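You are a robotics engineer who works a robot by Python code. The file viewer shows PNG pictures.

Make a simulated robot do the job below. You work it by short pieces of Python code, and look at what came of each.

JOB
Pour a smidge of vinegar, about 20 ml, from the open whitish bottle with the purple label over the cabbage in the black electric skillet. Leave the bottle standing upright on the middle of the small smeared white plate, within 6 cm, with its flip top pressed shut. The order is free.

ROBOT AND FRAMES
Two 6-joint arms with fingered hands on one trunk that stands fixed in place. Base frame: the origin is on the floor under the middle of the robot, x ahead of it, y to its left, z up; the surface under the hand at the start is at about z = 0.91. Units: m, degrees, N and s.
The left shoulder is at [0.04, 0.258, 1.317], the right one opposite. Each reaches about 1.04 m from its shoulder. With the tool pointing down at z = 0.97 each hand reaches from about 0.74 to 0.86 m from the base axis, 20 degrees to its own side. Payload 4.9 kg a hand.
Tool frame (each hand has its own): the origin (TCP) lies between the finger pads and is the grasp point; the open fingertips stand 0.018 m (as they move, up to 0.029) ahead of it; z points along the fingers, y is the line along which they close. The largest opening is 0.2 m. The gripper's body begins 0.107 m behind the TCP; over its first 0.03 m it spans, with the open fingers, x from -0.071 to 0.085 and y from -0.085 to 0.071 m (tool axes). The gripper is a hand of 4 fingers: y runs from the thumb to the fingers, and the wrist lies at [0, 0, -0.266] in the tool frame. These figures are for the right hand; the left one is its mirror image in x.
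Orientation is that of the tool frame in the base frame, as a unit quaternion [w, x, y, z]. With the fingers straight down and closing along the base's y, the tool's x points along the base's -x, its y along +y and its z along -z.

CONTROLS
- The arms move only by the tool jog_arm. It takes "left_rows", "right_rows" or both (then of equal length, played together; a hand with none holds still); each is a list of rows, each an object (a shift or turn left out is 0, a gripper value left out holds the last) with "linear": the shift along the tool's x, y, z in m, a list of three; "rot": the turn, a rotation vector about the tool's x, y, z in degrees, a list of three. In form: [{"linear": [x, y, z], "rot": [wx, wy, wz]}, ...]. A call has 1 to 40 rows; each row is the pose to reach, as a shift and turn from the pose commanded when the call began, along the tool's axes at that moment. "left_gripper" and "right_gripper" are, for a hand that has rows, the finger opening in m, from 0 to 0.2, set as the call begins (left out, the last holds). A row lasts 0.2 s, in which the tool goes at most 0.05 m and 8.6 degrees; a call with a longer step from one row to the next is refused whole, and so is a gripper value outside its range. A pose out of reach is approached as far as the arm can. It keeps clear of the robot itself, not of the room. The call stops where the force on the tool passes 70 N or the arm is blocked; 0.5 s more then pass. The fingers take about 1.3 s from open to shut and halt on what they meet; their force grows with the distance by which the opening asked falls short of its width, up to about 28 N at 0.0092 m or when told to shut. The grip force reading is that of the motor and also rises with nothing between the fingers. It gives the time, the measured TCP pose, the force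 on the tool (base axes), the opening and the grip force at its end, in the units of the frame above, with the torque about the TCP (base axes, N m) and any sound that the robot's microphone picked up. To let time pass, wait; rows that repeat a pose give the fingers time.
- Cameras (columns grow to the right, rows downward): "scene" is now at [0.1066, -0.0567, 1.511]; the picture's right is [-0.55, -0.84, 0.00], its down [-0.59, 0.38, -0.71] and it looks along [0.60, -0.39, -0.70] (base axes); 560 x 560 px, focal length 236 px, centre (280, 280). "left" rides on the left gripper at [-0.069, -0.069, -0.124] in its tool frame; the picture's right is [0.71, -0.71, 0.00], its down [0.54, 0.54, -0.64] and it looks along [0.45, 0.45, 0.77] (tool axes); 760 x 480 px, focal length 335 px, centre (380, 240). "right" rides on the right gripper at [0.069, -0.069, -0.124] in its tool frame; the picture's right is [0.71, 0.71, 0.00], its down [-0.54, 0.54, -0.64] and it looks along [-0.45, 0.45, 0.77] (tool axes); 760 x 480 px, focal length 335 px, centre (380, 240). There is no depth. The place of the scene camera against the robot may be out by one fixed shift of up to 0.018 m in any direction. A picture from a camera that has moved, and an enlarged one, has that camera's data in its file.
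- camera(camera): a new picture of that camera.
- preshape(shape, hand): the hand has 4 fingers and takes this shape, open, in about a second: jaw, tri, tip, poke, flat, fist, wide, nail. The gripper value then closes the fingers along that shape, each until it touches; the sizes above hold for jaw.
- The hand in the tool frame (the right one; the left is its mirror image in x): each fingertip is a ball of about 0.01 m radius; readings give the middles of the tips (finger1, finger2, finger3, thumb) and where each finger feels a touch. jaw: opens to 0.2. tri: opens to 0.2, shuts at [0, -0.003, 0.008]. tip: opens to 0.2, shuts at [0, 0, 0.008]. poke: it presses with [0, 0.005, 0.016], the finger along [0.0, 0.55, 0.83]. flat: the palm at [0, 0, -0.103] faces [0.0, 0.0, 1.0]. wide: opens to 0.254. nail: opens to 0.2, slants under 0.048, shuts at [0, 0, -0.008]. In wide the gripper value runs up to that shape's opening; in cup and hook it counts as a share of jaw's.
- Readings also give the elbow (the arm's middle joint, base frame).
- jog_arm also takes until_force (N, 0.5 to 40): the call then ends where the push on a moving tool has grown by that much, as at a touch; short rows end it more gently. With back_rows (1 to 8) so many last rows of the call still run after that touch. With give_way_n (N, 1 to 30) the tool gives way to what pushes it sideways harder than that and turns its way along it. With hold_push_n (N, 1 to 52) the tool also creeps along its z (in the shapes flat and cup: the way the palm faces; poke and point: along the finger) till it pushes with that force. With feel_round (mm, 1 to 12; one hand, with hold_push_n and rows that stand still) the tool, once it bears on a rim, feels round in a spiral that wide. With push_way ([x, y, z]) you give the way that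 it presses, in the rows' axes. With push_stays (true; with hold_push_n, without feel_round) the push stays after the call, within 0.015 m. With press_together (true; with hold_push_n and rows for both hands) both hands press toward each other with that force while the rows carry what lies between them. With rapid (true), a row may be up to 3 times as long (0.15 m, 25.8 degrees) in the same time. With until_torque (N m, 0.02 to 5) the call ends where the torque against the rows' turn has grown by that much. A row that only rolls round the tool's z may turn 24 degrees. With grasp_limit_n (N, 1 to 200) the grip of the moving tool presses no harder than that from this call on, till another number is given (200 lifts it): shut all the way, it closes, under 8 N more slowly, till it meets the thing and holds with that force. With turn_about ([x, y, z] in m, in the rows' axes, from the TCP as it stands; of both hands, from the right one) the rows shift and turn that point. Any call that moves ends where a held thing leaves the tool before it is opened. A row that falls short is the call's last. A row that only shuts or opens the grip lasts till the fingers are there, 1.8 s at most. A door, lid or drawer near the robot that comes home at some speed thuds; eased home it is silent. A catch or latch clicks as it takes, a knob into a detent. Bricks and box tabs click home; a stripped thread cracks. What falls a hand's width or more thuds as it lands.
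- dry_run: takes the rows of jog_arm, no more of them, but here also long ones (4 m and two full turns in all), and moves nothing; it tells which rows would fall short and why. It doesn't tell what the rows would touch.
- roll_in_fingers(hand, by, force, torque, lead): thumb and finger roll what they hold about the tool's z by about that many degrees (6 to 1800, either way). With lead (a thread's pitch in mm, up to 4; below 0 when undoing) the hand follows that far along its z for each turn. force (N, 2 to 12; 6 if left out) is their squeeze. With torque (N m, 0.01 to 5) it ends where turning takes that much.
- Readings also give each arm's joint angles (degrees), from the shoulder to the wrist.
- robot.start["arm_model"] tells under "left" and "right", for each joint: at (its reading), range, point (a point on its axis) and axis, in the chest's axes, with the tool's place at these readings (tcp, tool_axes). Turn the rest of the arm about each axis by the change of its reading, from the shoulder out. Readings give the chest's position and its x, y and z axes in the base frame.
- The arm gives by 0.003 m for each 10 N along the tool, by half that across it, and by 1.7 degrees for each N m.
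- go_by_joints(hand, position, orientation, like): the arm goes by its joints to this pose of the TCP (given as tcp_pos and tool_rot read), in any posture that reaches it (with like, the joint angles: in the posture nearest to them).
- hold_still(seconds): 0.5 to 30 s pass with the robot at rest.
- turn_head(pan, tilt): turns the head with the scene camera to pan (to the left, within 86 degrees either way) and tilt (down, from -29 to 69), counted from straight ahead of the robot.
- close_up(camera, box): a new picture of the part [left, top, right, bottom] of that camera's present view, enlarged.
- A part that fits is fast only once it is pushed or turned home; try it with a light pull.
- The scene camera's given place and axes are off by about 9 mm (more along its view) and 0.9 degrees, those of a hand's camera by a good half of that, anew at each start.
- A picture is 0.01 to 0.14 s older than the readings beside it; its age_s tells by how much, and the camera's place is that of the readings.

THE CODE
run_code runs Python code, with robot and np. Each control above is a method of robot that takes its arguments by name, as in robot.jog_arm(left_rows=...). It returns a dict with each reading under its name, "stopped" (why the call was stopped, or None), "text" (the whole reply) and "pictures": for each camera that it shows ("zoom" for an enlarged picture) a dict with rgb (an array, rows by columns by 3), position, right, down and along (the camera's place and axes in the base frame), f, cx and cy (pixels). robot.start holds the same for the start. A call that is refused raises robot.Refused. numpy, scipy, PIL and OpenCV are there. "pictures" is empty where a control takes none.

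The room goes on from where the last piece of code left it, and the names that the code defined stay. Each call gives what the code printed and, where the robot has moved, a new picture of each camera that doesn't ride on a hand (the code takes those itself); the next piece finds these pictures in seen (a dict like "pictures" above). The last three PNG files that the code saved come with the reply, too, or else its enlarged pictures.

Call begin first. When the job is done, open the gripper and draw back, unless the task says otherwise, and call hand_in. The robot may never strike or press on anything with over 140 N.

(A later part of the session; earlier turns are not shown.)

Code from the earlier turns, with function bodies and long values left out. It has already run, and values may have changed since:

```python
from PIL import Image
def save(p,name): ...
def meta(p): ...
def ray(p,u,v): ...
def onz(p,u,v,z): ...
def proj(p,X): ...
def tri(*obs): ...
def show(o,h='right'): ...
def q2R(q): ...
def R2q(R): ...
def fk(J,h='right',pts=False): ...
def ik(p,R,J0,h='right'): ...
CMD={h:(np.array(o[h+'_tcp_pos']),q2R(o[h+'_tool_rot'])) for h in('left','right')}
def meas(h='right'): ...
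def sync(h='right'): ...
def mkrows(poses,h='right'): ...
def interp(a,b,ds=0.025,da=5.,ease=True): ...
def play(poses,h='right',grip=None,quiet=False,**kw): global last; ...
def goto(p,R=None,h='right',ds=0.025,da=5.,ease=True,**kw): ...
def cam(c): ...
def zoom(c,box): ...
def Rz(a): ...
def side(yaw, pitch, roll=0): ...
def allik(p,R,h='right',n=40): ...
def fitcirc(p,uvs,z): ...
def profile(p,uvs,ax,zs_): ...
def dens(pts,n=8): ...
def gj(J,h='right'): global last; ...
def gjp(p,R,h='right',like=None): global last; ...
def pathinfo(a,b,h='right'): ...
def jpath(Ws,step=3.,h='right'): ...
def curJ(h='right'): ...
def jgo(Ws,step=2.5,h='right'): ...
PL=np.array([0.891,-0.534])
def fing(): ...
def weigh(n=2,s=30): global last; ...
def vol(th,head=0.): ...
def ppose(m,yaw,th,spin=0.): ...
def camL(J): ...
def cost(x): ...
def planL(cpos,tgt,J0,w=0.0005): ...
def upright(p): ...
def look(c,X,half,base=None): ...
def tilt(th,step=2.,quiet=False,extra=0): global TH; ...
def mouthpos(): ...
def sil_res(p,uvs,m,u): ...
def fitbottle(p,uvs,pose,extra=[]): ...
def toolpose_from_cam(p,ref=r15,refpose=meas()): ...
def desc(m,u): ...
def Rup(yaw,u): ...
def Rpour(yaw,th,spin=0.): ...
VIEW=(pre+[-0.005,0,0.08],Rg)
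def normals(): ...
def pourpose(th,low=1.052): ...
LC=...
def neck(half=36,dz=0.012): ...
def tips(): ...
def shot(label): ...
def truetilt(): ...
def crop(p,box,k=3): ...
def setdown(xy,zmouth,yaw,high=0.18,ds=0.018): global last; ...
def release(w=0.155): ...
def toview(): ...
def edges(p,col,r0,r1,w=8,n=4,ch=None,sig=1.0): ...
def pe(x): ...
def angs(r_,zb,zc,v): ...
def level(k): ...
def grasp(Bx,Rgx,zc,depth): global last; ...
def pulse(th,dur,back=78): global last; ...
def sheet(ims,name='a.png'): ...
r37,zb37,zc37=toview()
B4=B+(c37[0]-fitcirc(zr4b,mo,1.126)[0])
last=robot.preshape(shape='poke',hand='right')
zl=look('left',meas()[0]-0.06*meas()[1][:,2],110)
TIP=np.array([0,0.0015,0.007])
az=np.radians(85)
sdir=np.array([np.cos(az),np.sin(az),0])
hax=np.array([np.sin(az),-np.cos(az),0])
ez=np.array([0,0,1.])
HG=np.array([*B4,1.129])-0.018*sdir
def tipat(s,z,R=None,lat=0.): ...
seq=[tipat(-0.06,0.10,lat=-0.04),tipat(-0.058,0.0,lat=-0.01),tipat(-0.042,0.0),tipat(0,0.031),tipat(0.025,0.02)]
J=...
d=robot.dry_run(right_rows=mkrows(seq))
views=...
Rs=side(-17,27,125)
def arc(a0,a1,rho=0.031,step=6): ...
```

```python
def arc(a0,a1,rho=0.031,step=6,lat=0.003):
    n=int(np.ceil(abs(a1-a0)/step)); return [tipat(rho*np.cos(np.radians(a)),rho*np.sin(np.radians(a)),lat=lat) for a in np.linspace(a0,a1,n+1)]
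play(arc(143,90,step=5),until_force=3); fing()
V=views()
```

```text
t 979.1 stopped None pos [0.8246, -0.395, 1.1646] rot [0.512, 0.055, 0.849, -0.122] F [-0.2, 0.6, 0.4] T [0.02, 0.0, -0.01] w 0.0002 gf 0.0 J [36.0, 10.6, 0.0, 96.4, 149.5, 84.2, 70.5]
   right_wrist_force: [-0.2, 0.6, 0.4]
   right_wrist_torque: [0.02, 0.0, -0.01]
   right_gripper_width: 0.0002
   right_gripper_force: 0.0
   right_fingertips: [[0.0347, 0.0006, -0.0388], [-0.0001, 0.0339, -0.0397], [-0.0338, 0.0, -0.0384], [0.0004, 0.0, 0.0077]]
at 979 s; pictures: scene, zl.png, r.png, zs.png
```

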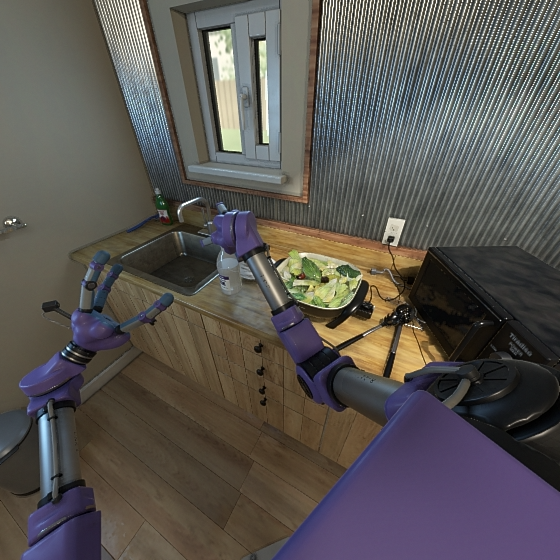

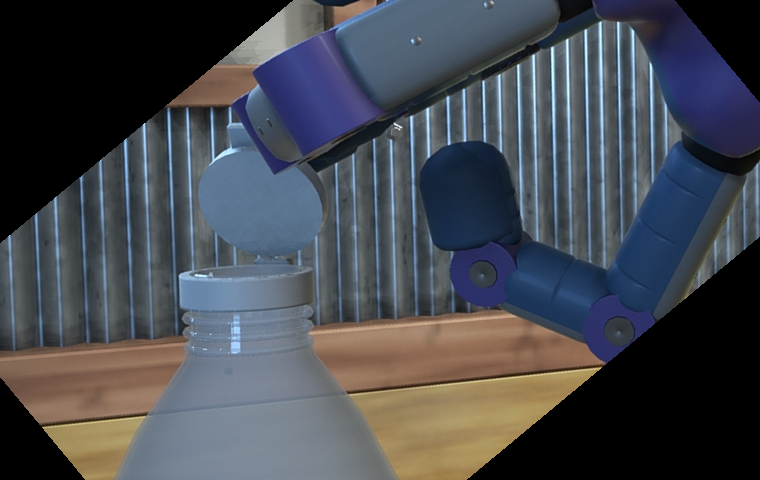

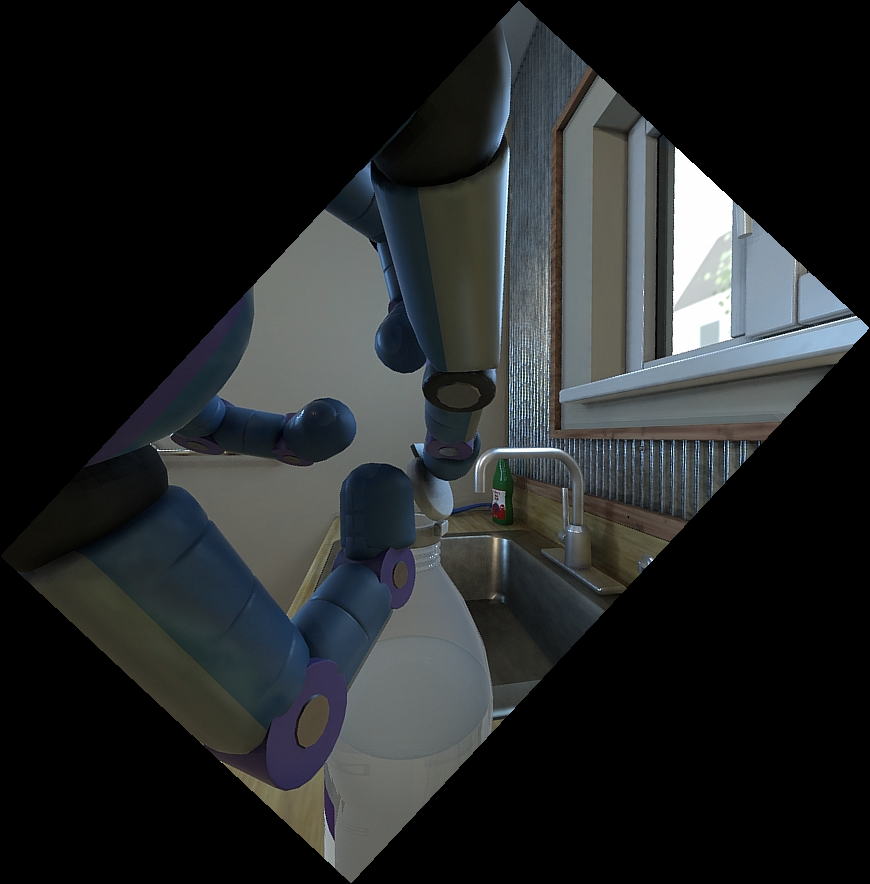

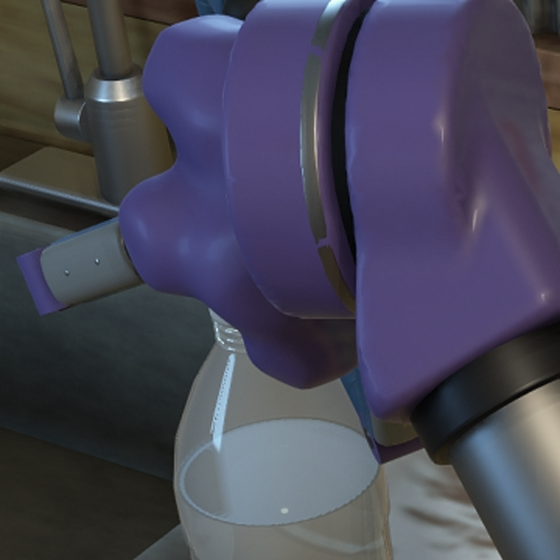

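```python
play(arc(88,40,step=5),until_force=3); fing()
V=views()
```

```text
t 981.7 stopped None pos [0.8286, -0.3718, 1.1524] rot [0.512, 0.055, 0.849, -0.122] F [0.8, -0.3, -0.4] T [0.0, -0.03, 0.0] w 0.0002 gf 0.1 J [35.3, 6.8, 0.0, 96.1, 146.3, 83.0, 70.8]
   right_wrist_force: [0.8, -0.3, -0.4]
   right_wrist_torque: [0.0, -0.03, 0.0]
   right_gripper_width: 0.0002
   right_gripper_force: 0.1
   right_fingertips: [[0.0347, 0.0006, -0.0388], [-0.0001, 0.0339, -0.0397], [-0.0338, 0.0, -0.0384], [0.0004, 0.0, 0.0077]]
at 982 s; pictures: scene, zl.png, r.png, zs.png
```

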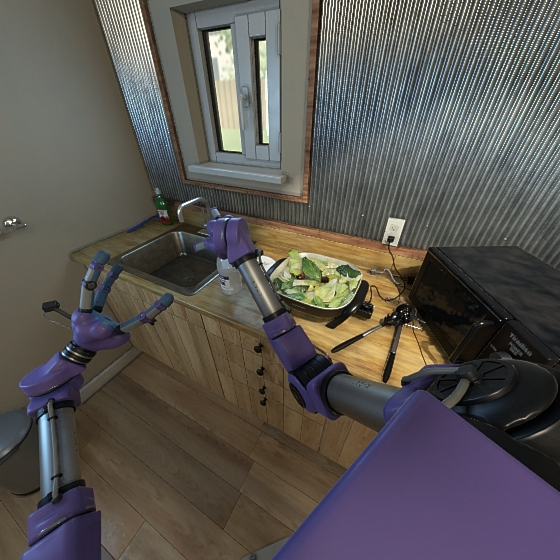

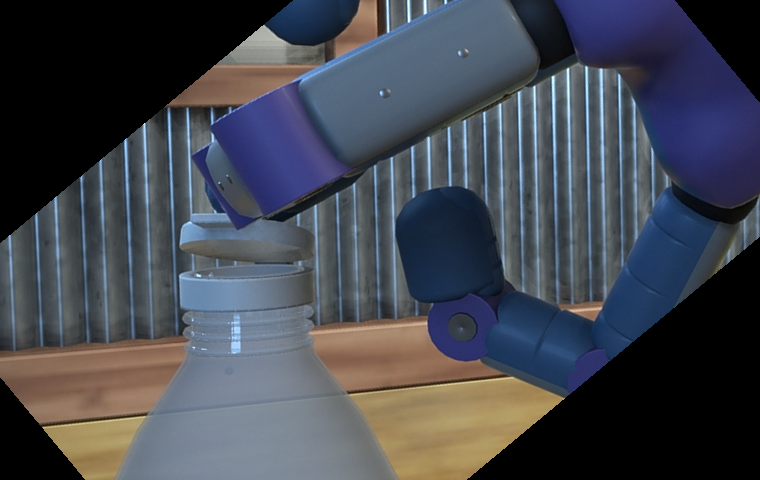

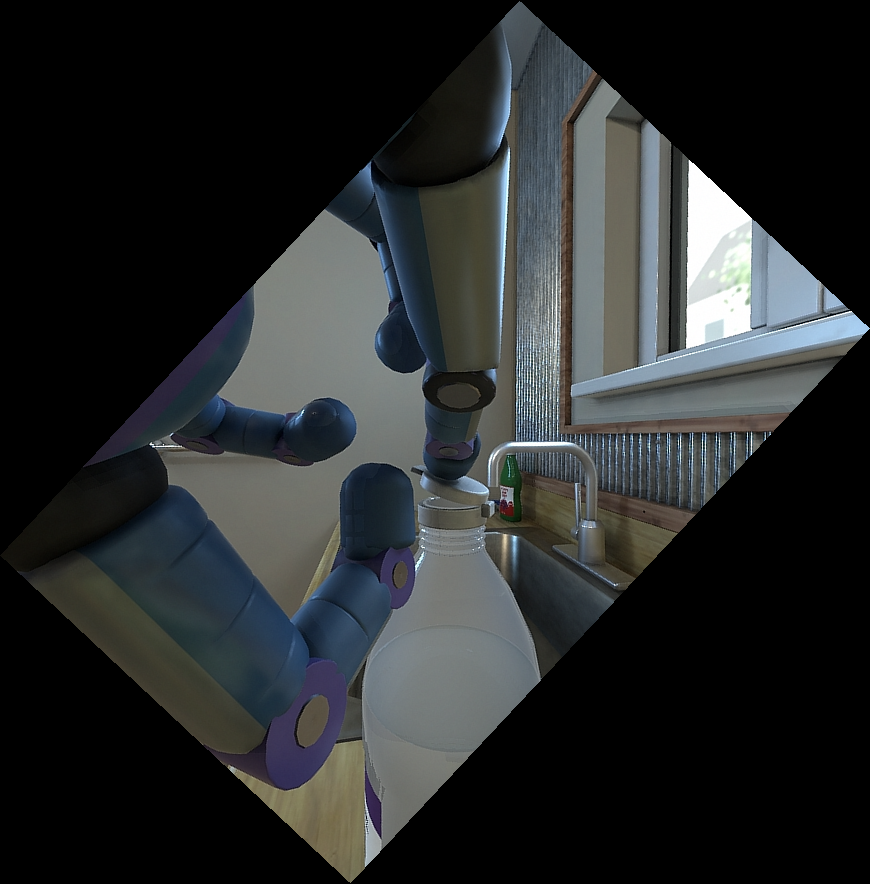

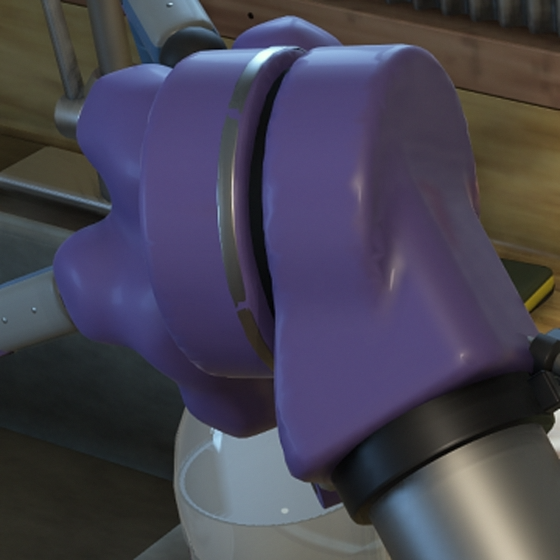

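```python
goto(*tipat(0.023,0.06,lat=0.002),ds=0.008)
Rp=side(-28,50,45); print('finger dir',Rp@[0,.55,.83])
seq=[tipat(0.025,0.06,Rp,0.001),tipat(0.025,0.012,Rp,0.001)]
J=curJ()
for p,R in seq:
    J,e=ik(p,R,J); print(p.round(3),J.round(0),round(e,4),fk(J,pts=True)[2][3].round(2))
d=robot.dry_run(right_rows=mkrows(seq)); print(d['text'])
if d['text'].startswith('every row'):
    goto(*seq[0],da=5); goto(*tipat(0.025,0.032,Rp,0.001),ds=0.006)
    V=views()
```

```text
t 983.7 stopped None pos [0.8249, -0.373, 1.1929] rot [0.511, 0.055, 0.849, -0.123] F [0.5, -0.5, -0.1] T [-0.02, -0.03, 0.04] w 0.0002 gf 0.0 J [38.9, 7.1, 0.0, 97.0, 144.9, 88.6, 67.4]
finger dir [ 0.0991 -0.0527 -0.9894]
[ 0.83  -0.369  1.195] [ 58.   4.   0.  77. 125. 120. -22.] 0.0 [ 0.37 -0.28  1.15]
[ 0.83  -0.369  1.147] [ 53.   4.   0.  78. 128. 115. -18.] 0.0 [ 0.36 -0.28  1.12]
every row is in reach
right fingertips at the last pose, as now bent (base frame): [[0.791, -0.387, 1.176], [0.783, -0.344, 1.155], [0.822, -0.327, 1.177], [0.833, -0.371, 1.141]]
t 988.5 stopped None pos [0.8297, -0.3689, 1.1952] rot [0.178, -0.483, 0.806, -0.294] F [-0.1, 0.3, -0.6] T [0.02, 0.02, 0.02] w 0.0002 gf 0.1 J [57.1, 3.6, 0.0, 77.6, 124.8, 120.1, -21.9]
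t 990.4 stopped None pos [0.8289, -0.3686, 1.1685] rot [0.178, -0.483, 0.806, -0.294] F [-0.4, 0.9, 1.0] T [0.03, -0.03, -0.03] w 0.0002 gf 0.1 J [54.1, 3.6, 0.0, 78.4, 126.6, 117.0, -19.4]
at 990 s; pictures: scene, zl.png, r.png, zs.png
```

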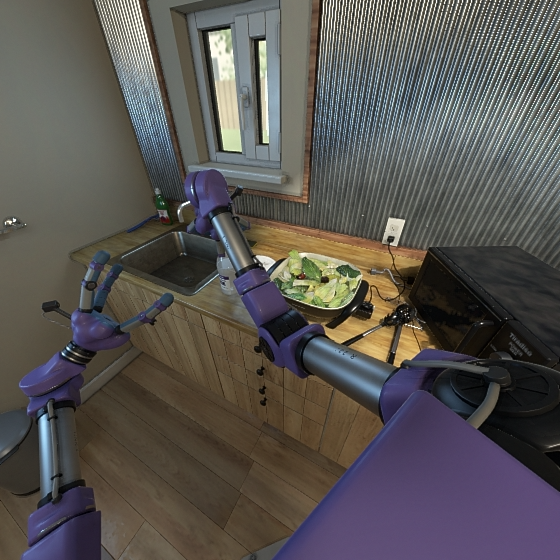

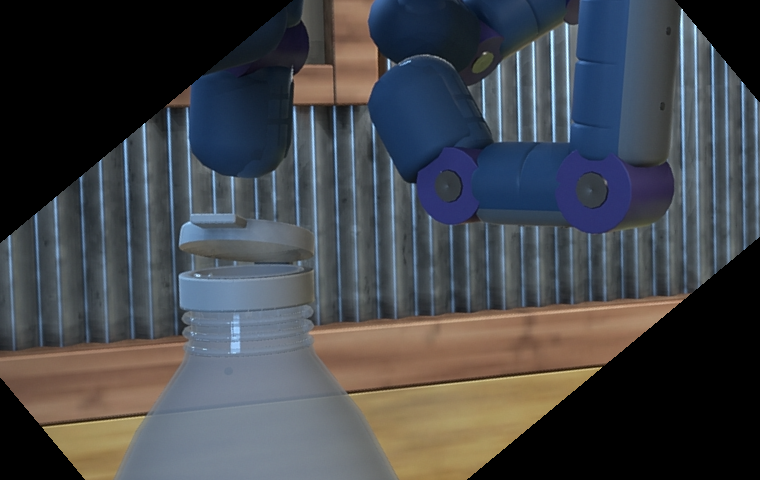

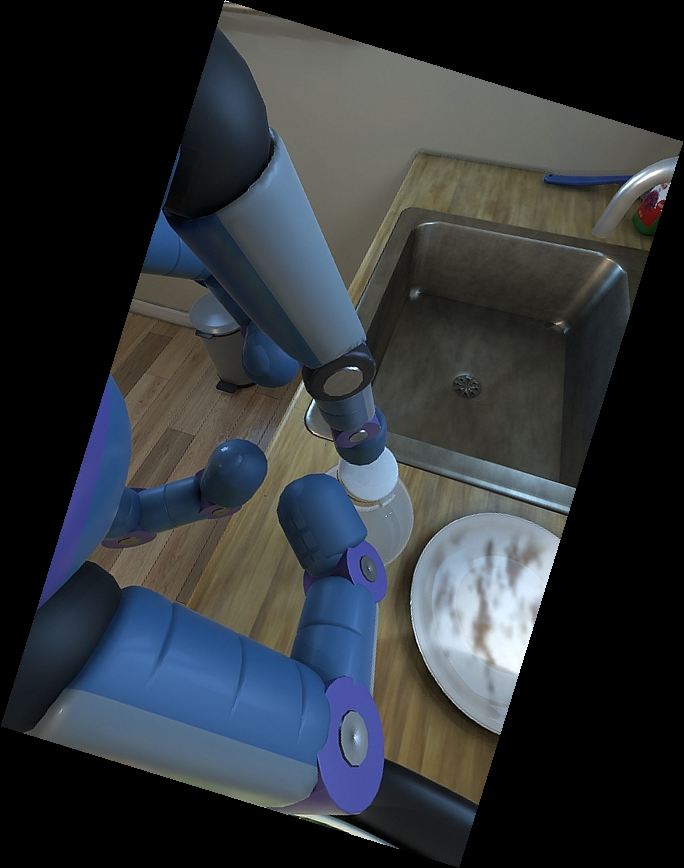

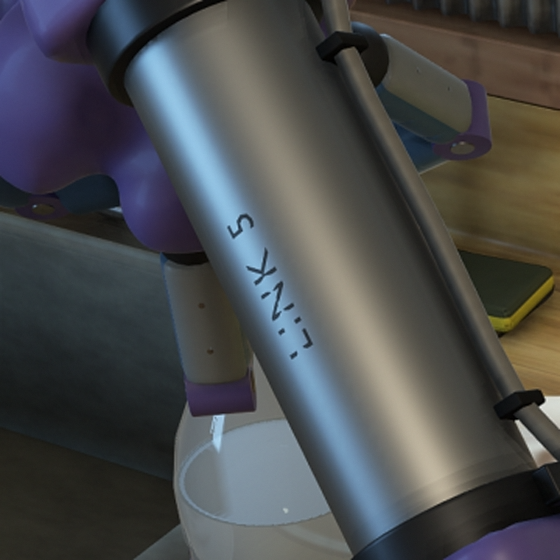

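```python
goto(CMD['right'][0]-[0,0,0.012],ds=0.003,ease=False,until_force=4)
goto(CMD['right'][0]-[0,0,0.012],ds=0.0008,ease=False,until_force=6); print(last['text'].split('head pan')[1])
last=robot.hold_still(seconds=1); fing()
V=views()
```

```text
t 991.7 stopped None pos [0.8288, -0.3676, 1.1556] rot [0.178, -0.483, 0.806, -0.294] F [-0.7, 0.6, -0.2] T [0.01, 0.0, 0.01] w 0.0002 gf 0.0 J [53.1, 3.5, 0.0, 78.5, 127.3, 115.7, -18.4]
t 995.3 stopped None pos [0.8286, -0.3677, 1.146] rot [0.178, -0.482, 0.805, -0.295] F [-0.5, -0.4, 3.7] T [-0.04, 0.01, -0.02] w 0.0002 gf 0.2 J [52.0, 3.6, 0.0, 78.7, 128.0, 114.4, -17.4]
, tilt: [-37.9, 36.0]
heard: click
   right_wrist_force: [-1.3, 0.1, 4.5]
   right_mean force: [-0.95, -0.25, 4.34]
   right_wrist_torque: [-0.03, -0.01, -0.01]
   right_gripper_width: 0.0002
   right_gripper_force: 0.2
   right_fingertips: [[0.0347, 0.0006, -0.0388], [-0.0001, 0.0339, -0.0397], [-0.0338, 0.0, -0.0384], [0.0004, 0.0, 0.0077]]
   right_touch: [-, -, -, [0.0003, 0.0048, 0.0143]]
at 996 s; pictures: scene, zl.png, r.png, zs.png
```

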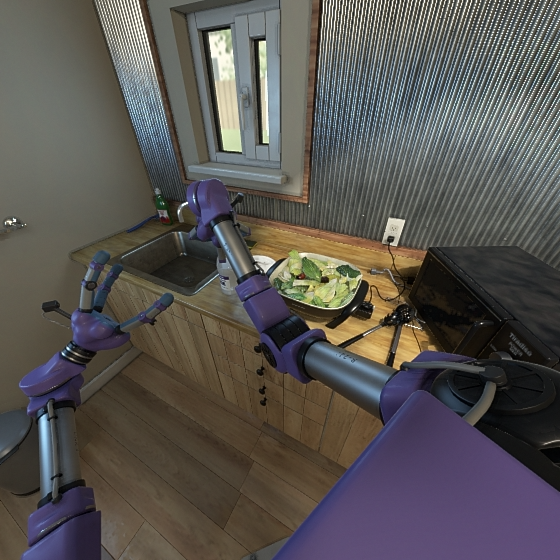

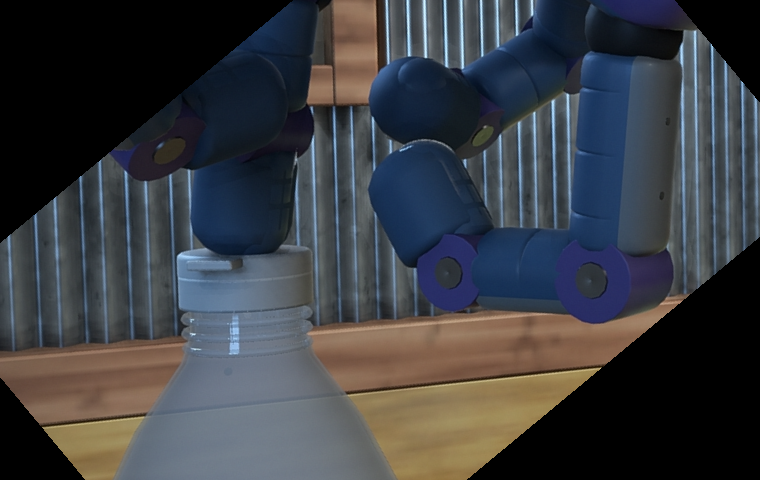

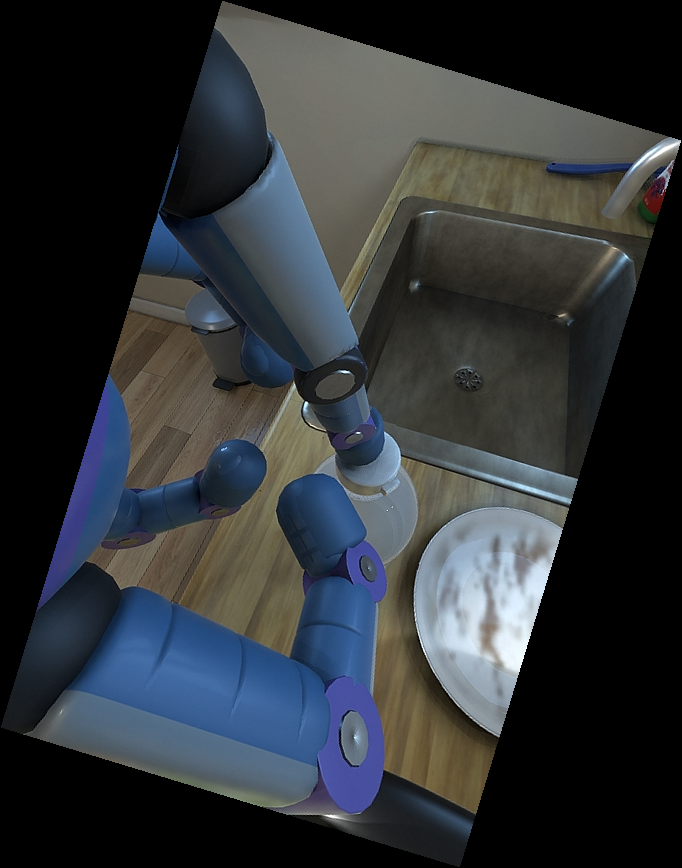

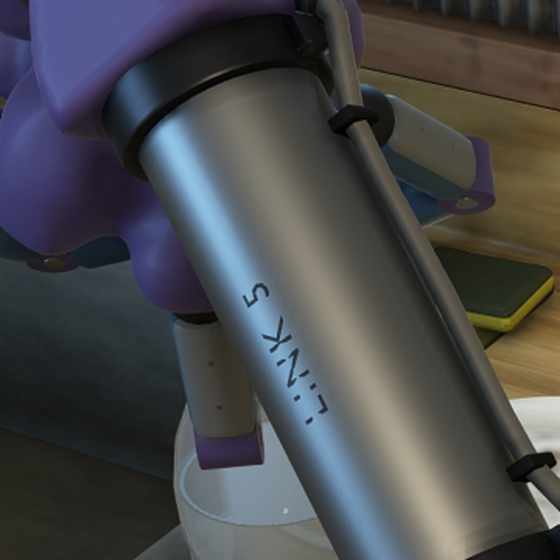

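```python
goto(CMD['right'][0]-[0,0,0.002],ds=0.0007,ease=False,until_force=5); print(last['text'].split('head pan')[1])
last=robot.hold_still(seconds=1); print(last['right_mean force'])
goto(CMD['right'][0]+[0,0,0.012],ds=0.002,ease=False,quiet=True); print(last['text'].split('head pan')[1])
goto(CMD['right'][0]+[0,0,0.05],ds=0.01)
robot.hold_still(seconds=2)
zl=look('left',HG+[0.015,0.018,0.0],26,LC); Image.fromarray(upright(zl)).save('zl.png')
```

```text
t 997.2 stopped None pos [0.8282, -0.3675, 1.1458] rot [0.181, -0.482, 0.805, -0.295] F [-1.5, 0.8, 8.6] T [-0.01, -0.03, 0.0] w 0.0002 gf 0.0 J [51.8, 3.6, 0.0, 78.9, 128.1, 114.3, -17.4]
, tilt: [-37.9, 36.0]
[-1.25, 0.96, 7.16]
, tilt: [-37.9, 36.0]
t 1002.0 stopped None pos [0.8273, -0.3695, 1.2033] rot [0.178, -0.482, 0.806, -0.294] F [0.3, -0.3, -0.3] T [-0.01, -0.01, 0.03] w 0.0002 gf 0.1 J [57.9, 3.7, 0.0, 77.4, 124.2, 121.1, -22.6]
at 1004 s; pictures: scene, zl.png
```

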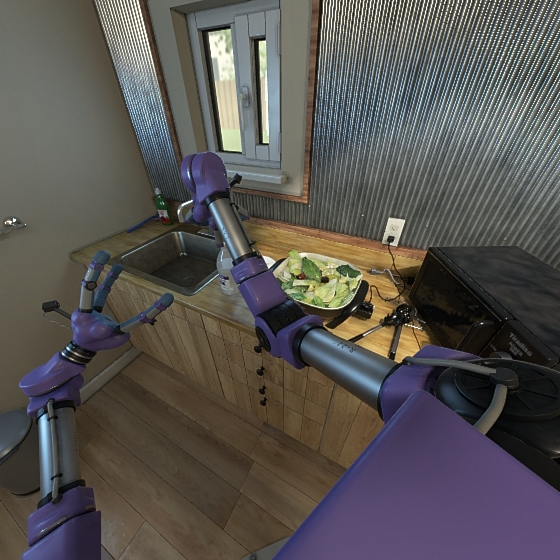

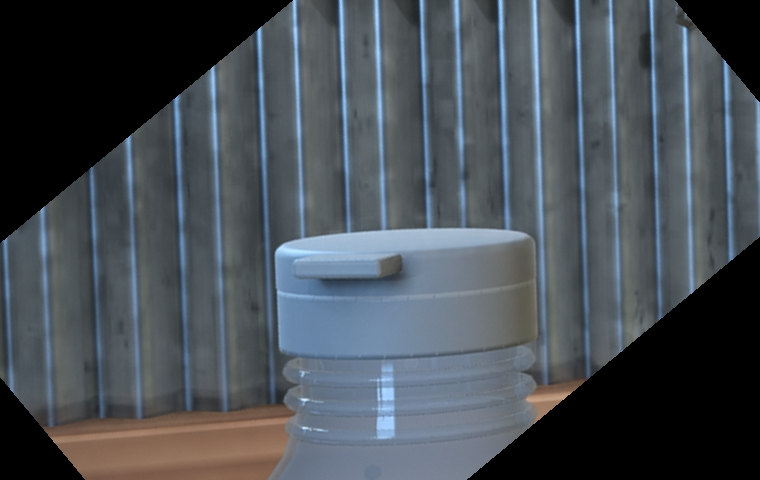

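```python
seq=[(np.array([0.79,-0.36,1.27]),Rp),(np.array([0.71,-0.35,1.27]),side(-21,12))]
d=robot.dry_run(right_rows=mkrows(seq)); print(d['text'])
goto(*seq[0],ds=0.015); goto(*seq[1],ds=0.015)
last=robot.preshape(shape='jaw',hand='right'); play([CMD['right']]*3,grip=0.168); fing()
goto(*VIEW,ds=0.018)
robot.hold_still(seconds=1)
r38=cam('right'); save(r38,'r.png'); zb38=zoom('right',[335,5,485,115]); save(zb38,'zr2.png')
print(pe(edges(r38,379,280,302,w=3,n=3,sig=.7)), onz(r38,379,290.9,0.915), onz(r37,379,290.93,0.915))
```

```text
every row is in reach
right fingertips at the last pose, as now bent (base frame): [[0.669, -0.36, 1.301], [0.659, -0.356, 1.254], [0.676, -0.312, 1.254], [0.715, -0.352, 1.268]]
t 1005.9 stopped None pos [0.7882, -0.3601, 1.2704] rot [0.179, -0.484, 0.805, -0.293] F [0.6, -0.7, 0.2] T [0.0, 0.0, 0.07] w 0.0002 gf 0.1 J [61.0, 2.8, 0.0, 84.3, 112.5, 137.1, -35.6]
t 1010.2 stopped None pos [0.7077, -0.3506, 1.2699] rot [-0.132, 0.651, -0.422, 0.617] F [-0.1, 0.5, 0.0] T [-0.01, -0.02, 0.03] w 0.0002 gf 0.0 J [26.2, -0.2, 0.0, 123.4, 133.0, 87.1, -59.6]
t 1012.9 stopped None pos [0.7077, -0.3505, 1.27] rot [-0.133, 0.651, -0.423, 0.617] F [0.0, -0.3, 1.2] T [-0.01, -0.04, 0.0] w 0.1658 gf 0.0 J [26.2, -0.3, 0.0, 123.4, 133.0, 87.1, -59.6]
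   right_wrist_force: [0.0, -0.3, 1.2]
   right_mean force: [0.01, 0.15, -0.03]
   right_wrist_torque: [-0.01, -0.04, 0.0]
   right_gripper_width: 0.1658
   right_gripper_force: 0.0
   right_fingertips: [[0.0935, -0.0001, 0.008], [-0.0004, 0.0935, 0.0076], [-0.0949, 0.0002, 0.0079], [0.0002, -0.0937, 0.008]]
t 1016.0 stopped None pos [0.7217, -0.3348, 1.107] rot [-0.127, 0.647, -0.428, 0.619] F [-0.3, 0.3, -0.9] T [-0.02, 0.02, 0.02] w 0.1661 gf 0.0 J [10.3, -5.1, 0.0, 115.4, 133.2, 59.2, -40.4]
[(287.09, -3.5), (290.97, -14.4), (293.37, 3.3)] [ 0.7937 -0.3625  0.915 ] [ 0.7949 -0.3632  0.915 ]
at 1017 s; pictures: scene, r.png, zr2.png
```

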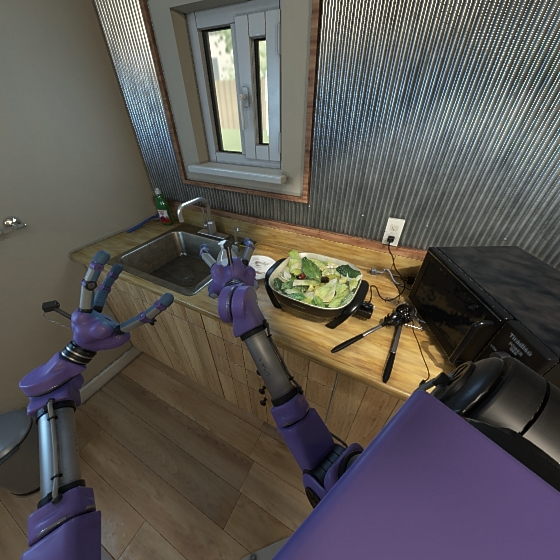

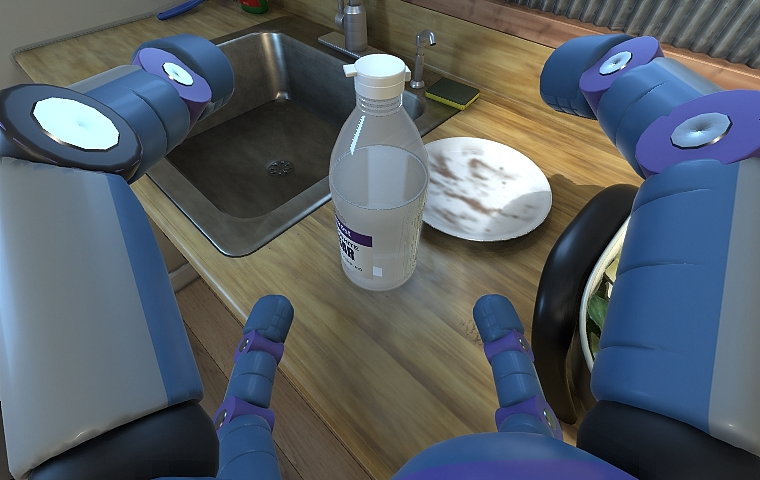

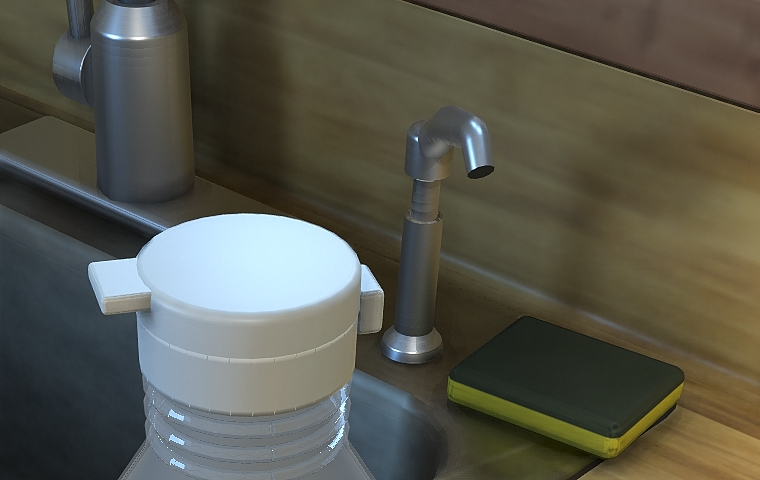

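```python
Rg3=side(-22,10); Rpl=side(-52,10)
Gp=np.array([*PL,1.008])
for p,R in [(Gp+[0,0,0.10],Rpl),(Gp-[0,0,0.005],Rpl),(Gp-0.11*Rpl[:,2]+[0,0,0.012],Rpl)]:
    J,e=ik(p,R,[50,6,0,40,90,60,20]); print(p.round(3),J.round(0),round(e,4),fk(J,pts=True)[2][3].round(2))
G4=grasp(B4,Rg3,1.003,-0.0005)
play([CMD['right']]*4,grip=0.10,grasp_limit_n=6,quiet=True); normals()
play([CMD['right']]*4,grip=0.08,grasp_limit_n=22); normals(); pT4=meas()[0]
goto(G4+[0,0,0.015],Rg3,ds=0.003); last=robot.hold_still(seconds=1); print(last['right_mean force']); tips()
r39=cam('right'); save(r39,'r.png')
print(robot.dry_run(right_rows=mkrows([(G4+[0,0,0.10],Rg3),(Gp+[0,0,0.10],Rpl),(Gp-[0,0,0.008],Rpl)]))['text'])
```

```text
[ 0.891 -0.534  1.108] [ 48.   6.   0.  56. 101.  62.   3.] 0.0 [ 0.34 -0.3   1.09]
[ 0.891 -0.534  1.003] [47.  6.  0. 42. 92. 56. 22.] 0.0 [ 0.33 -0.3   1.09]
[ 0.824 -0.449  1.039] [33. -2.  0. 71. 92. 67.  3.] 0.0 [ 0.27 -0.25  1.02]
t 1024.6 stopped None pos [0.8298, -0.3759, 1.0076] rot [-0.129, 0.636, -0.424, 0.632] F [0.5, 0.2, -0.7] T [-0.02, 0.01, -0.02] w 0.1601 gf 0.1 J [19.4, 2.7, 0.0, 86.2, 130.7, 38.6, -13.9]
t 1027.2 stopped None pos [0.8322, -0.3769, 1.0035] rot [-0.13, 0.636, -0.423, 0.632] F [-0.2, 0.1, 0.2] T [0.0, -0.01, -0.02] w 0.1396 gf 0.1 J [19.6, 2.7, 0.0, 85.4, 130.2, 38.0, -13.1]
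  n [[-0.0058, -0.0039, -0.0026], [-0.0048, -0.007, 0.0027], [0.0045, 0.0049, 0.0021], [0.0052, 0.0081, -0.0034]]
t 1029.8 stopped None pos [0.8314, -0.3759, 1.0019] rot [-0.129, 0.638, -0.423, 0.631] F [1.5, -0.3, 1.7] T [0.01, 0.13, 0.02] w 0.1097 gf 21.8 J [19.6, 2.7, 0.0, 85.4, 130.5, 38.2, -13.5]
  n [[-0.0055, -0.0032, -0.0013], [-0.004, -0.0047, 0.0019], [0.0051, 0.0048, 0.0025], [0.005, 0.0044, -0.0015]]
t 1031.9 stopped None pos [0.8316, -0.3766, 1.0172] rot [-0.129, 0.637, -0.423, 0.632] F [0.3, 0.0, -7.5] T [0.0, 0.03, 0.01] w 0.1082 gf 22.1 J [19.9, 2.7, 0.0, 87.1, 131.8, 39.9, -15.9]
[0.21, 0.21, -7.28]
  tips [[0.0617, 0.0026, 0.0072], [0.0012, 0.0639, 0.007], [-0.0656, -0.0011, 0.0074], [0.0006, -0.0621, 0.0068]] 0.1079 T [0.02, 0.02, -0.01]
every row is in reach
right fingertips at the last pose, as now bent (base frame): [[0.863, -0.573, 1.041], [0.853, -0.561, 0.955], [0.926, -0.504, 0.954], [0.933, -0.518, 1.042]]
at 1033 s; pictures: scene, r.png
```

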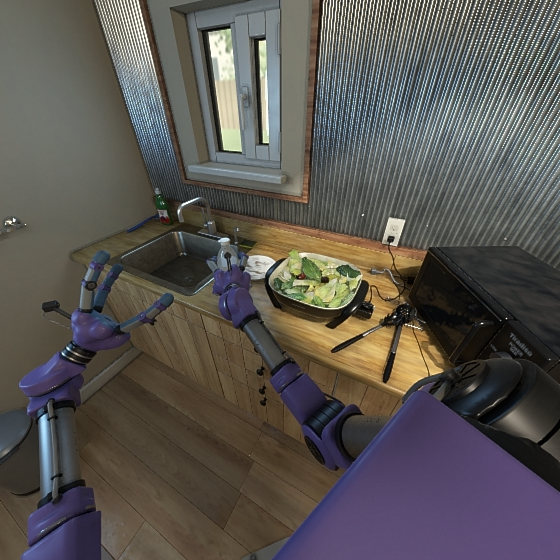

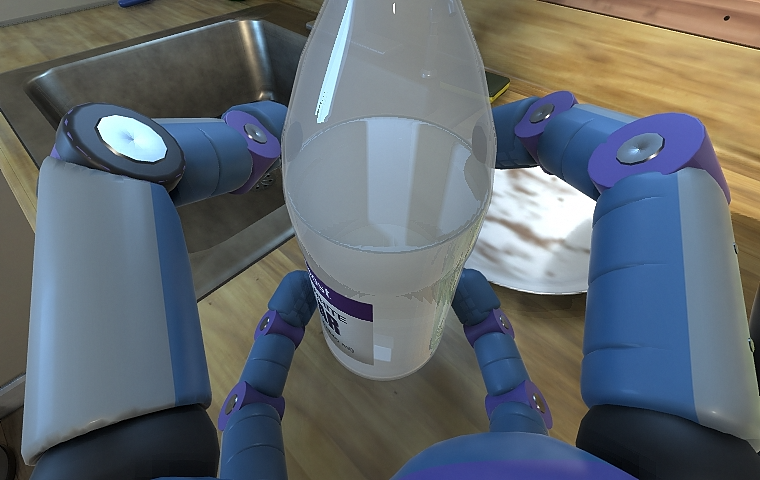

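```python
fw=np.array([*Rpl[:2,2],0]); fw/=np.linalg.norm(fw)
Gp=np.array([*PL,1.008])-0.004*fw
goto(G4+[0,0,0.10],Rg3,ds=0.015,quiet=True); goto(Gp+[0,0,0.10],Rpl,ds=0.013,da=3)
goto(Gp+[0,0,0.035],Rpl,ds=0.008,until_force=5); tips()
r40=cam('right'); save(r40,'r.png')
zs=look('scene',[PL[0]-0.05,PL[1]+0.03,1.0],50); save(zs,'zs.png')
zl=look('left',[PL[0]-0.05,PL[1],1.0],100,LC); Image.fromarray(upright(zl)).save('zl.png')
```

```text
t 1039.4 stopped None pos [0.8881, -0.5313, 1.1077] rot [0.035, 0.507, -0.574, 0.642] F [-0.7, -0.2, -8.8] T [-0.01, 0.02, -0.01] w 0.1078 gf 22.6 J [46.8, 6.3, 0.0, 57.3, 101.5, 62.8, 2.4]
t 1042.8 stopped None pos [0.8884, -0.5303, 1.0427] rot [0.035, 0.507, -0.574, 0.642] F [0.8, -0.4, -7.6] T [0.01, 0.03, -0.02] w 0.1079 gf 22.0 J [45.5, 5.8, 0.0, 50.4, 96.4, 58.9, 13.3]
  tips [[0.0617, 0.0, 0.008], [0.0012, 0.0639, 0.007], [-0.0656, -0.0011, 0.0074], [0.0002, -0.0613, 0.0078]] 0.1079 T [0.01, 0.03, -0.02]
at 1043 s; pictures: scene, r.png, zs.png, zl.png
```

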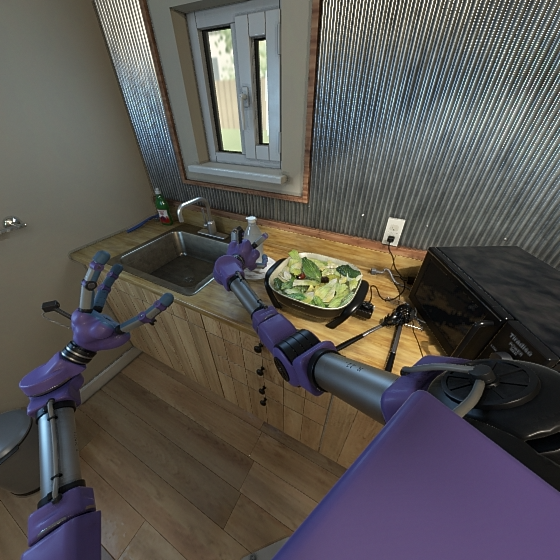

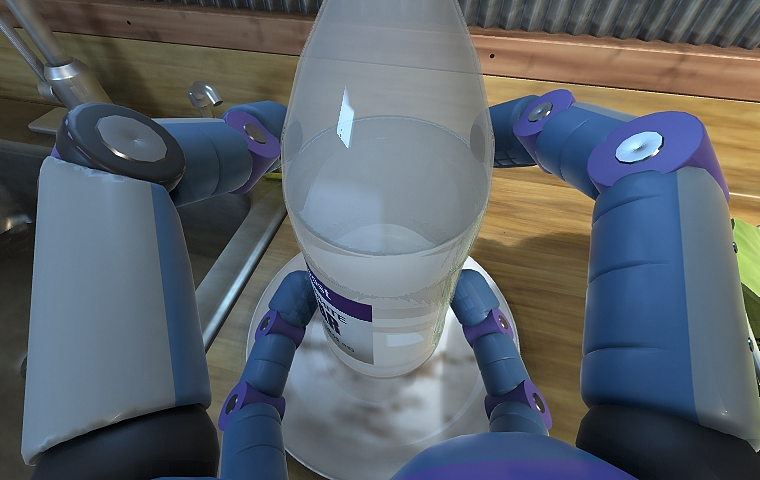

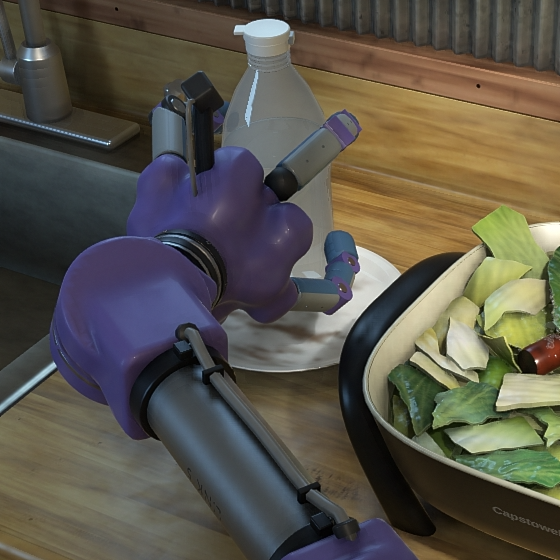

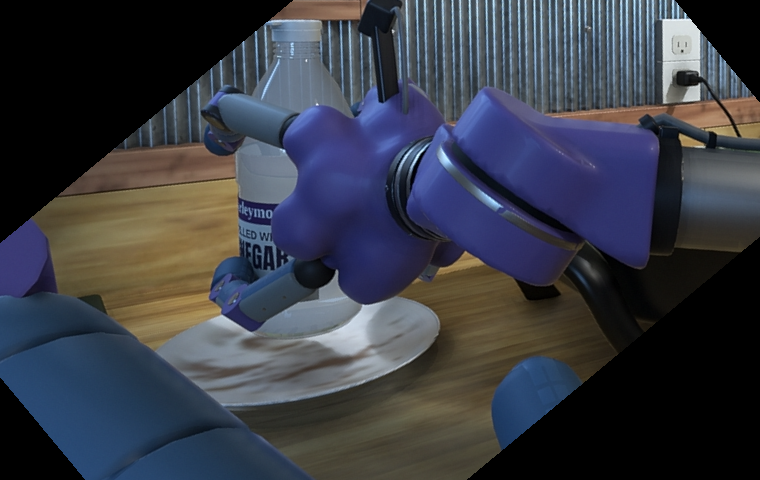

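```python
pc=fitcirc(r40,[(247,360),(257,305),(300,254),(472,258),(505,295),(520,350),(290,455),(330,478)],0.933); print(pc)
zbase=0.91+(meas()[0][2]-pT4[2])-0.001
bc=fitcirc(r40,[(328,345),(345,366),(385,378),(415,371),(437,350)],zbase+0.005); print(zbase,bc, onz(r40,385,378,zbase+0.005)[:2]+0.043*fw[:2])
off=pc[0]-(onz(r40,385,378,zbase+0.005)[:2]+0.043*fw[:2]); print('off',off)
if np.linalg.norm(off)<0.012:
    goto(CMD['right'][0]+[*off,-0.017],ds=0.004,until_force=5)
    if not last['stopped']: goto(CMD['right'][0]-[0,0,0.026],ds=0.0015,ease=False,until_force=5)
    last=robot.hold_still(seconds=1); print(last['right_mean force'],last['right_wrist_torque']); fing()
    r41=cam('right'); save(r41,'r.png')
    zl=look('left',[PL[0]-0.03,PL[1],0.97],80,LC); Image.fromarray(upright(zl)).save('zl.png')
```

```text
(array([ 0.8904, -0.5354]), np.float64(0.0968), np.float64(0.0008))
0.9498 (array([ 0.8877, -0.5322]), np.float64(0.0409), np.float64(0.0002)) [ 0.8886 -0.5346]
off [ 0.0018 -0.0008]
t 1044.6 stopped None pos [0.8872, -0.5315, 1.0259] rot [0.035, 0.507, -0.574, 0.642] F [-0.3, -0.7, -7.8] T [0.05, 0.01, -0.01] w 0.1079 gf 21.4 J [45.7, 5.8, 0.0, 47.6, 94.8, 57.8, 16.7]
STOP stopped in row 13 (right hand): the force on the tool changed by as much as was asked; the commanded pose now lies on the row's line, as far along as the tool got
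t 1047.7 stopped stopped in row 13 (right hand): the force on the tool changed by as much as was asked; the commanded pose now lies on the row's line, as far along as the tool got pos [0.8897, -0.5328, 1.0118] rot [0.036, 0.507, -0.575, 0.641] F [0.4, 0.0, -2.7] T [0.09, 0.09, 0.02] w 0.1079 gf 22.2 J [46.0, 5.7, 0.0, 45.0, 93.2, 57.0, 19.7]
[0.24, -0.14, -3.38] [0.1, 0.09, 0.02]
   right_wrist_force: [-0.3, -0.1, -4.3]
   right_mean force: [0.24, -0.14, -3.38]
   right_wrist_torque: [0.1, 0.09, 0.02]
   right_gripper_width: 0.1079
   right_gripper_force: 21.7
   right_fingertips: [[0.062, -0.0002, 0.0074], [0.0004, 0.0629, 0.0073], [-0.0639, 0.0005, 0.0073], [0.0007, -0.0633, 0.0077]]
   right_touch: [[0.0568, -0.0037, 0.0059], [-0.0024, 0.0579, 0.0093], [-0.0602, 0.0041, 0.0085], [0.0027, -0.0586, 0.0068]]
at 1049 s; pictures: scene, r.png, zl.png
```

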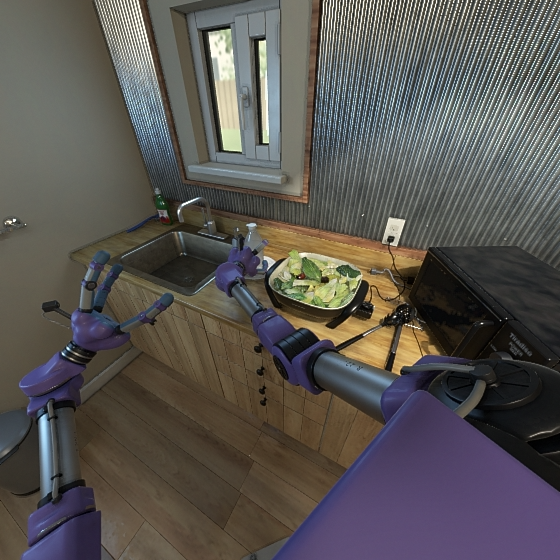

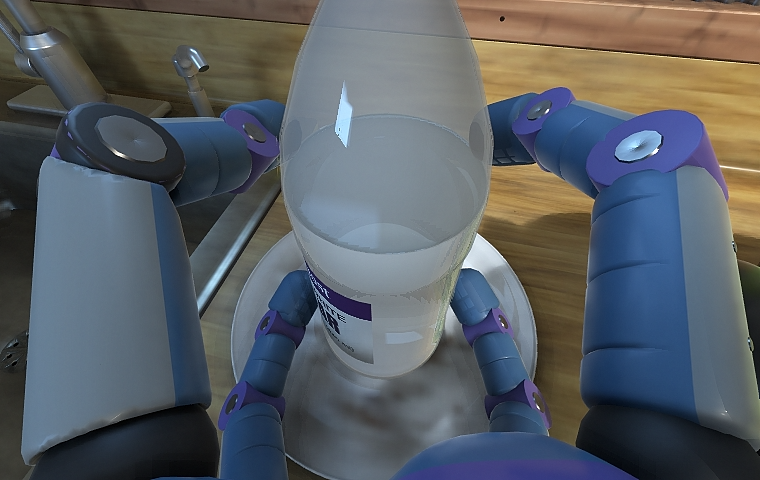

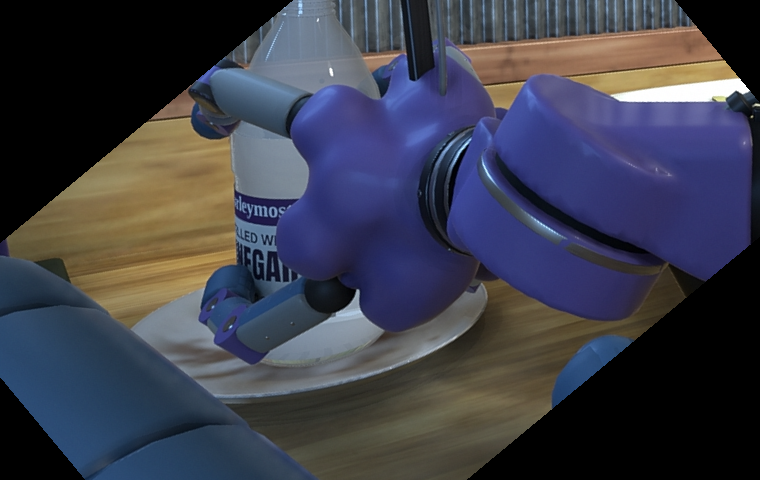

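```python
release(0.15); fing()
r42=cam('right'); save(r42,'r.png')
```

```text
t 1054.5 stopped None pos [0.8891, -0.5306, 1.0121] rot [0.035, 0.506, -0.573, 0.643] F [-0.1, -0.5, 0.2] T [0.0, 0.03, 0.0] w 0.1488 gf 0.0 J [46.0, 5.7, 0.0, 45.0, 92.9, 56.9, 20.0]
   right_wrist_force: [-0.1, -0.5, 0.2]
   right_mean force: [-0.06, -0.06, -0.25]
   right_wrist_torque: [0.0, 0.03, 0.0]
   right_gripper_width: 0.1488
   right_gripper_force: 0.0
   right_fingertips: [[0.0853, 0.0002, 0.0084], [0.0007, 0.0844, 0.0078], [-0.0838, 0.0003, 0.0075], [-0.0006, -0.0846, 0.0076]]
at 1055 s; pictures: scene, r.png
```

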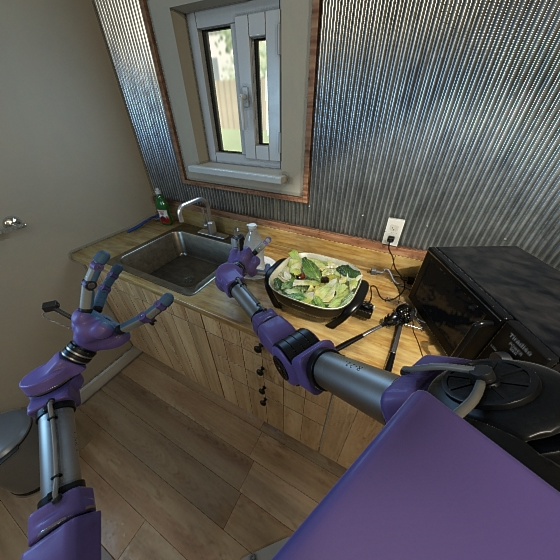

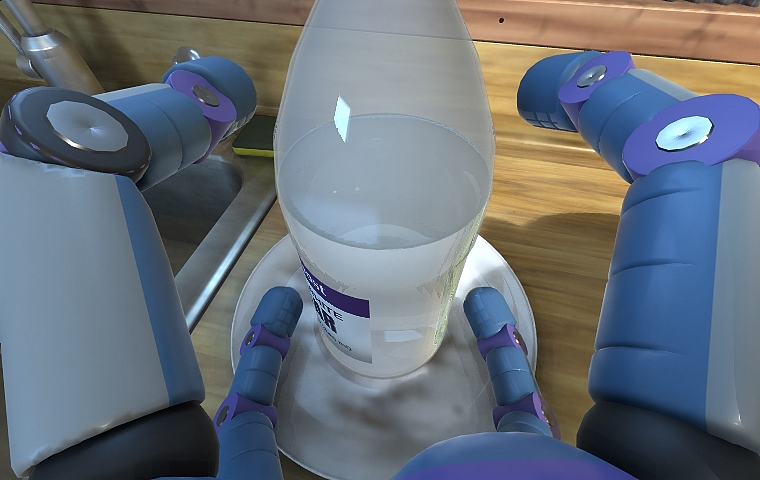

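```python
p,R=CMD['right']
goto(p-0.09*R[:,2]+[0,0,0.025],ds=0.008,until_force=4)
if not last['stopped']:
    goto(CMD['right'][0]+[-0.02,0.01,0.12],ds=0.015,grip=0.2)
    goto([0.77,-0.42,1.28],side(-45,25),ds=0.015)
    robot.hold_still(seconds=3)
    r43=cam('right'); save(r43,'r.png')
    z43=look('right',[*PL,1.02],110,r43); save(z43,'zr.png')
    zl=look('left',[PL[0]-0.0,PL[1],1.02],90,LC); Image.fromarray(upright(zl)).save('zl.png')
```

```text
t 1059.3 stopped None pos [0.8353, -0.4609, 1.0522] rot [0.035, 0.506, -0.573, 0.643] F [-0.5, -0.3, -0.5] T [0.01, -0.03, -0.01] w 0.1488 gf 0.1 J [34.7, -0.3, 0.0, 69.8, 93.9, 66.7, 2.5]
t 1062.2 stopped None pos [0.8139, -0.4513, 1.1715] rot [0.035, 0.506, -0.573, 0.643] F [-0.4, 0.0, 0.4] T [0.05, -0.01, 0.02] w 0.1996 gf 0.0 J [37.6, -1.7, 0.0, 83.3, 97.7, 75.9, -17.3]
t 1065.1 stopped None pos [0.7678, -0.4177, 1.2792] rot [-0.003, -0.593, 0.598, -0.539] F [0.7, 0.0, 0.3] T [-0.02, 0.0, 0.01] w 0.1996 gf 0.1 J [47.6, -2.3, 0.0, 95.9, 103.7, 105.8, -53.8]
at 1068 s; pictures: scene, r.png, zr.png, zl.png
```

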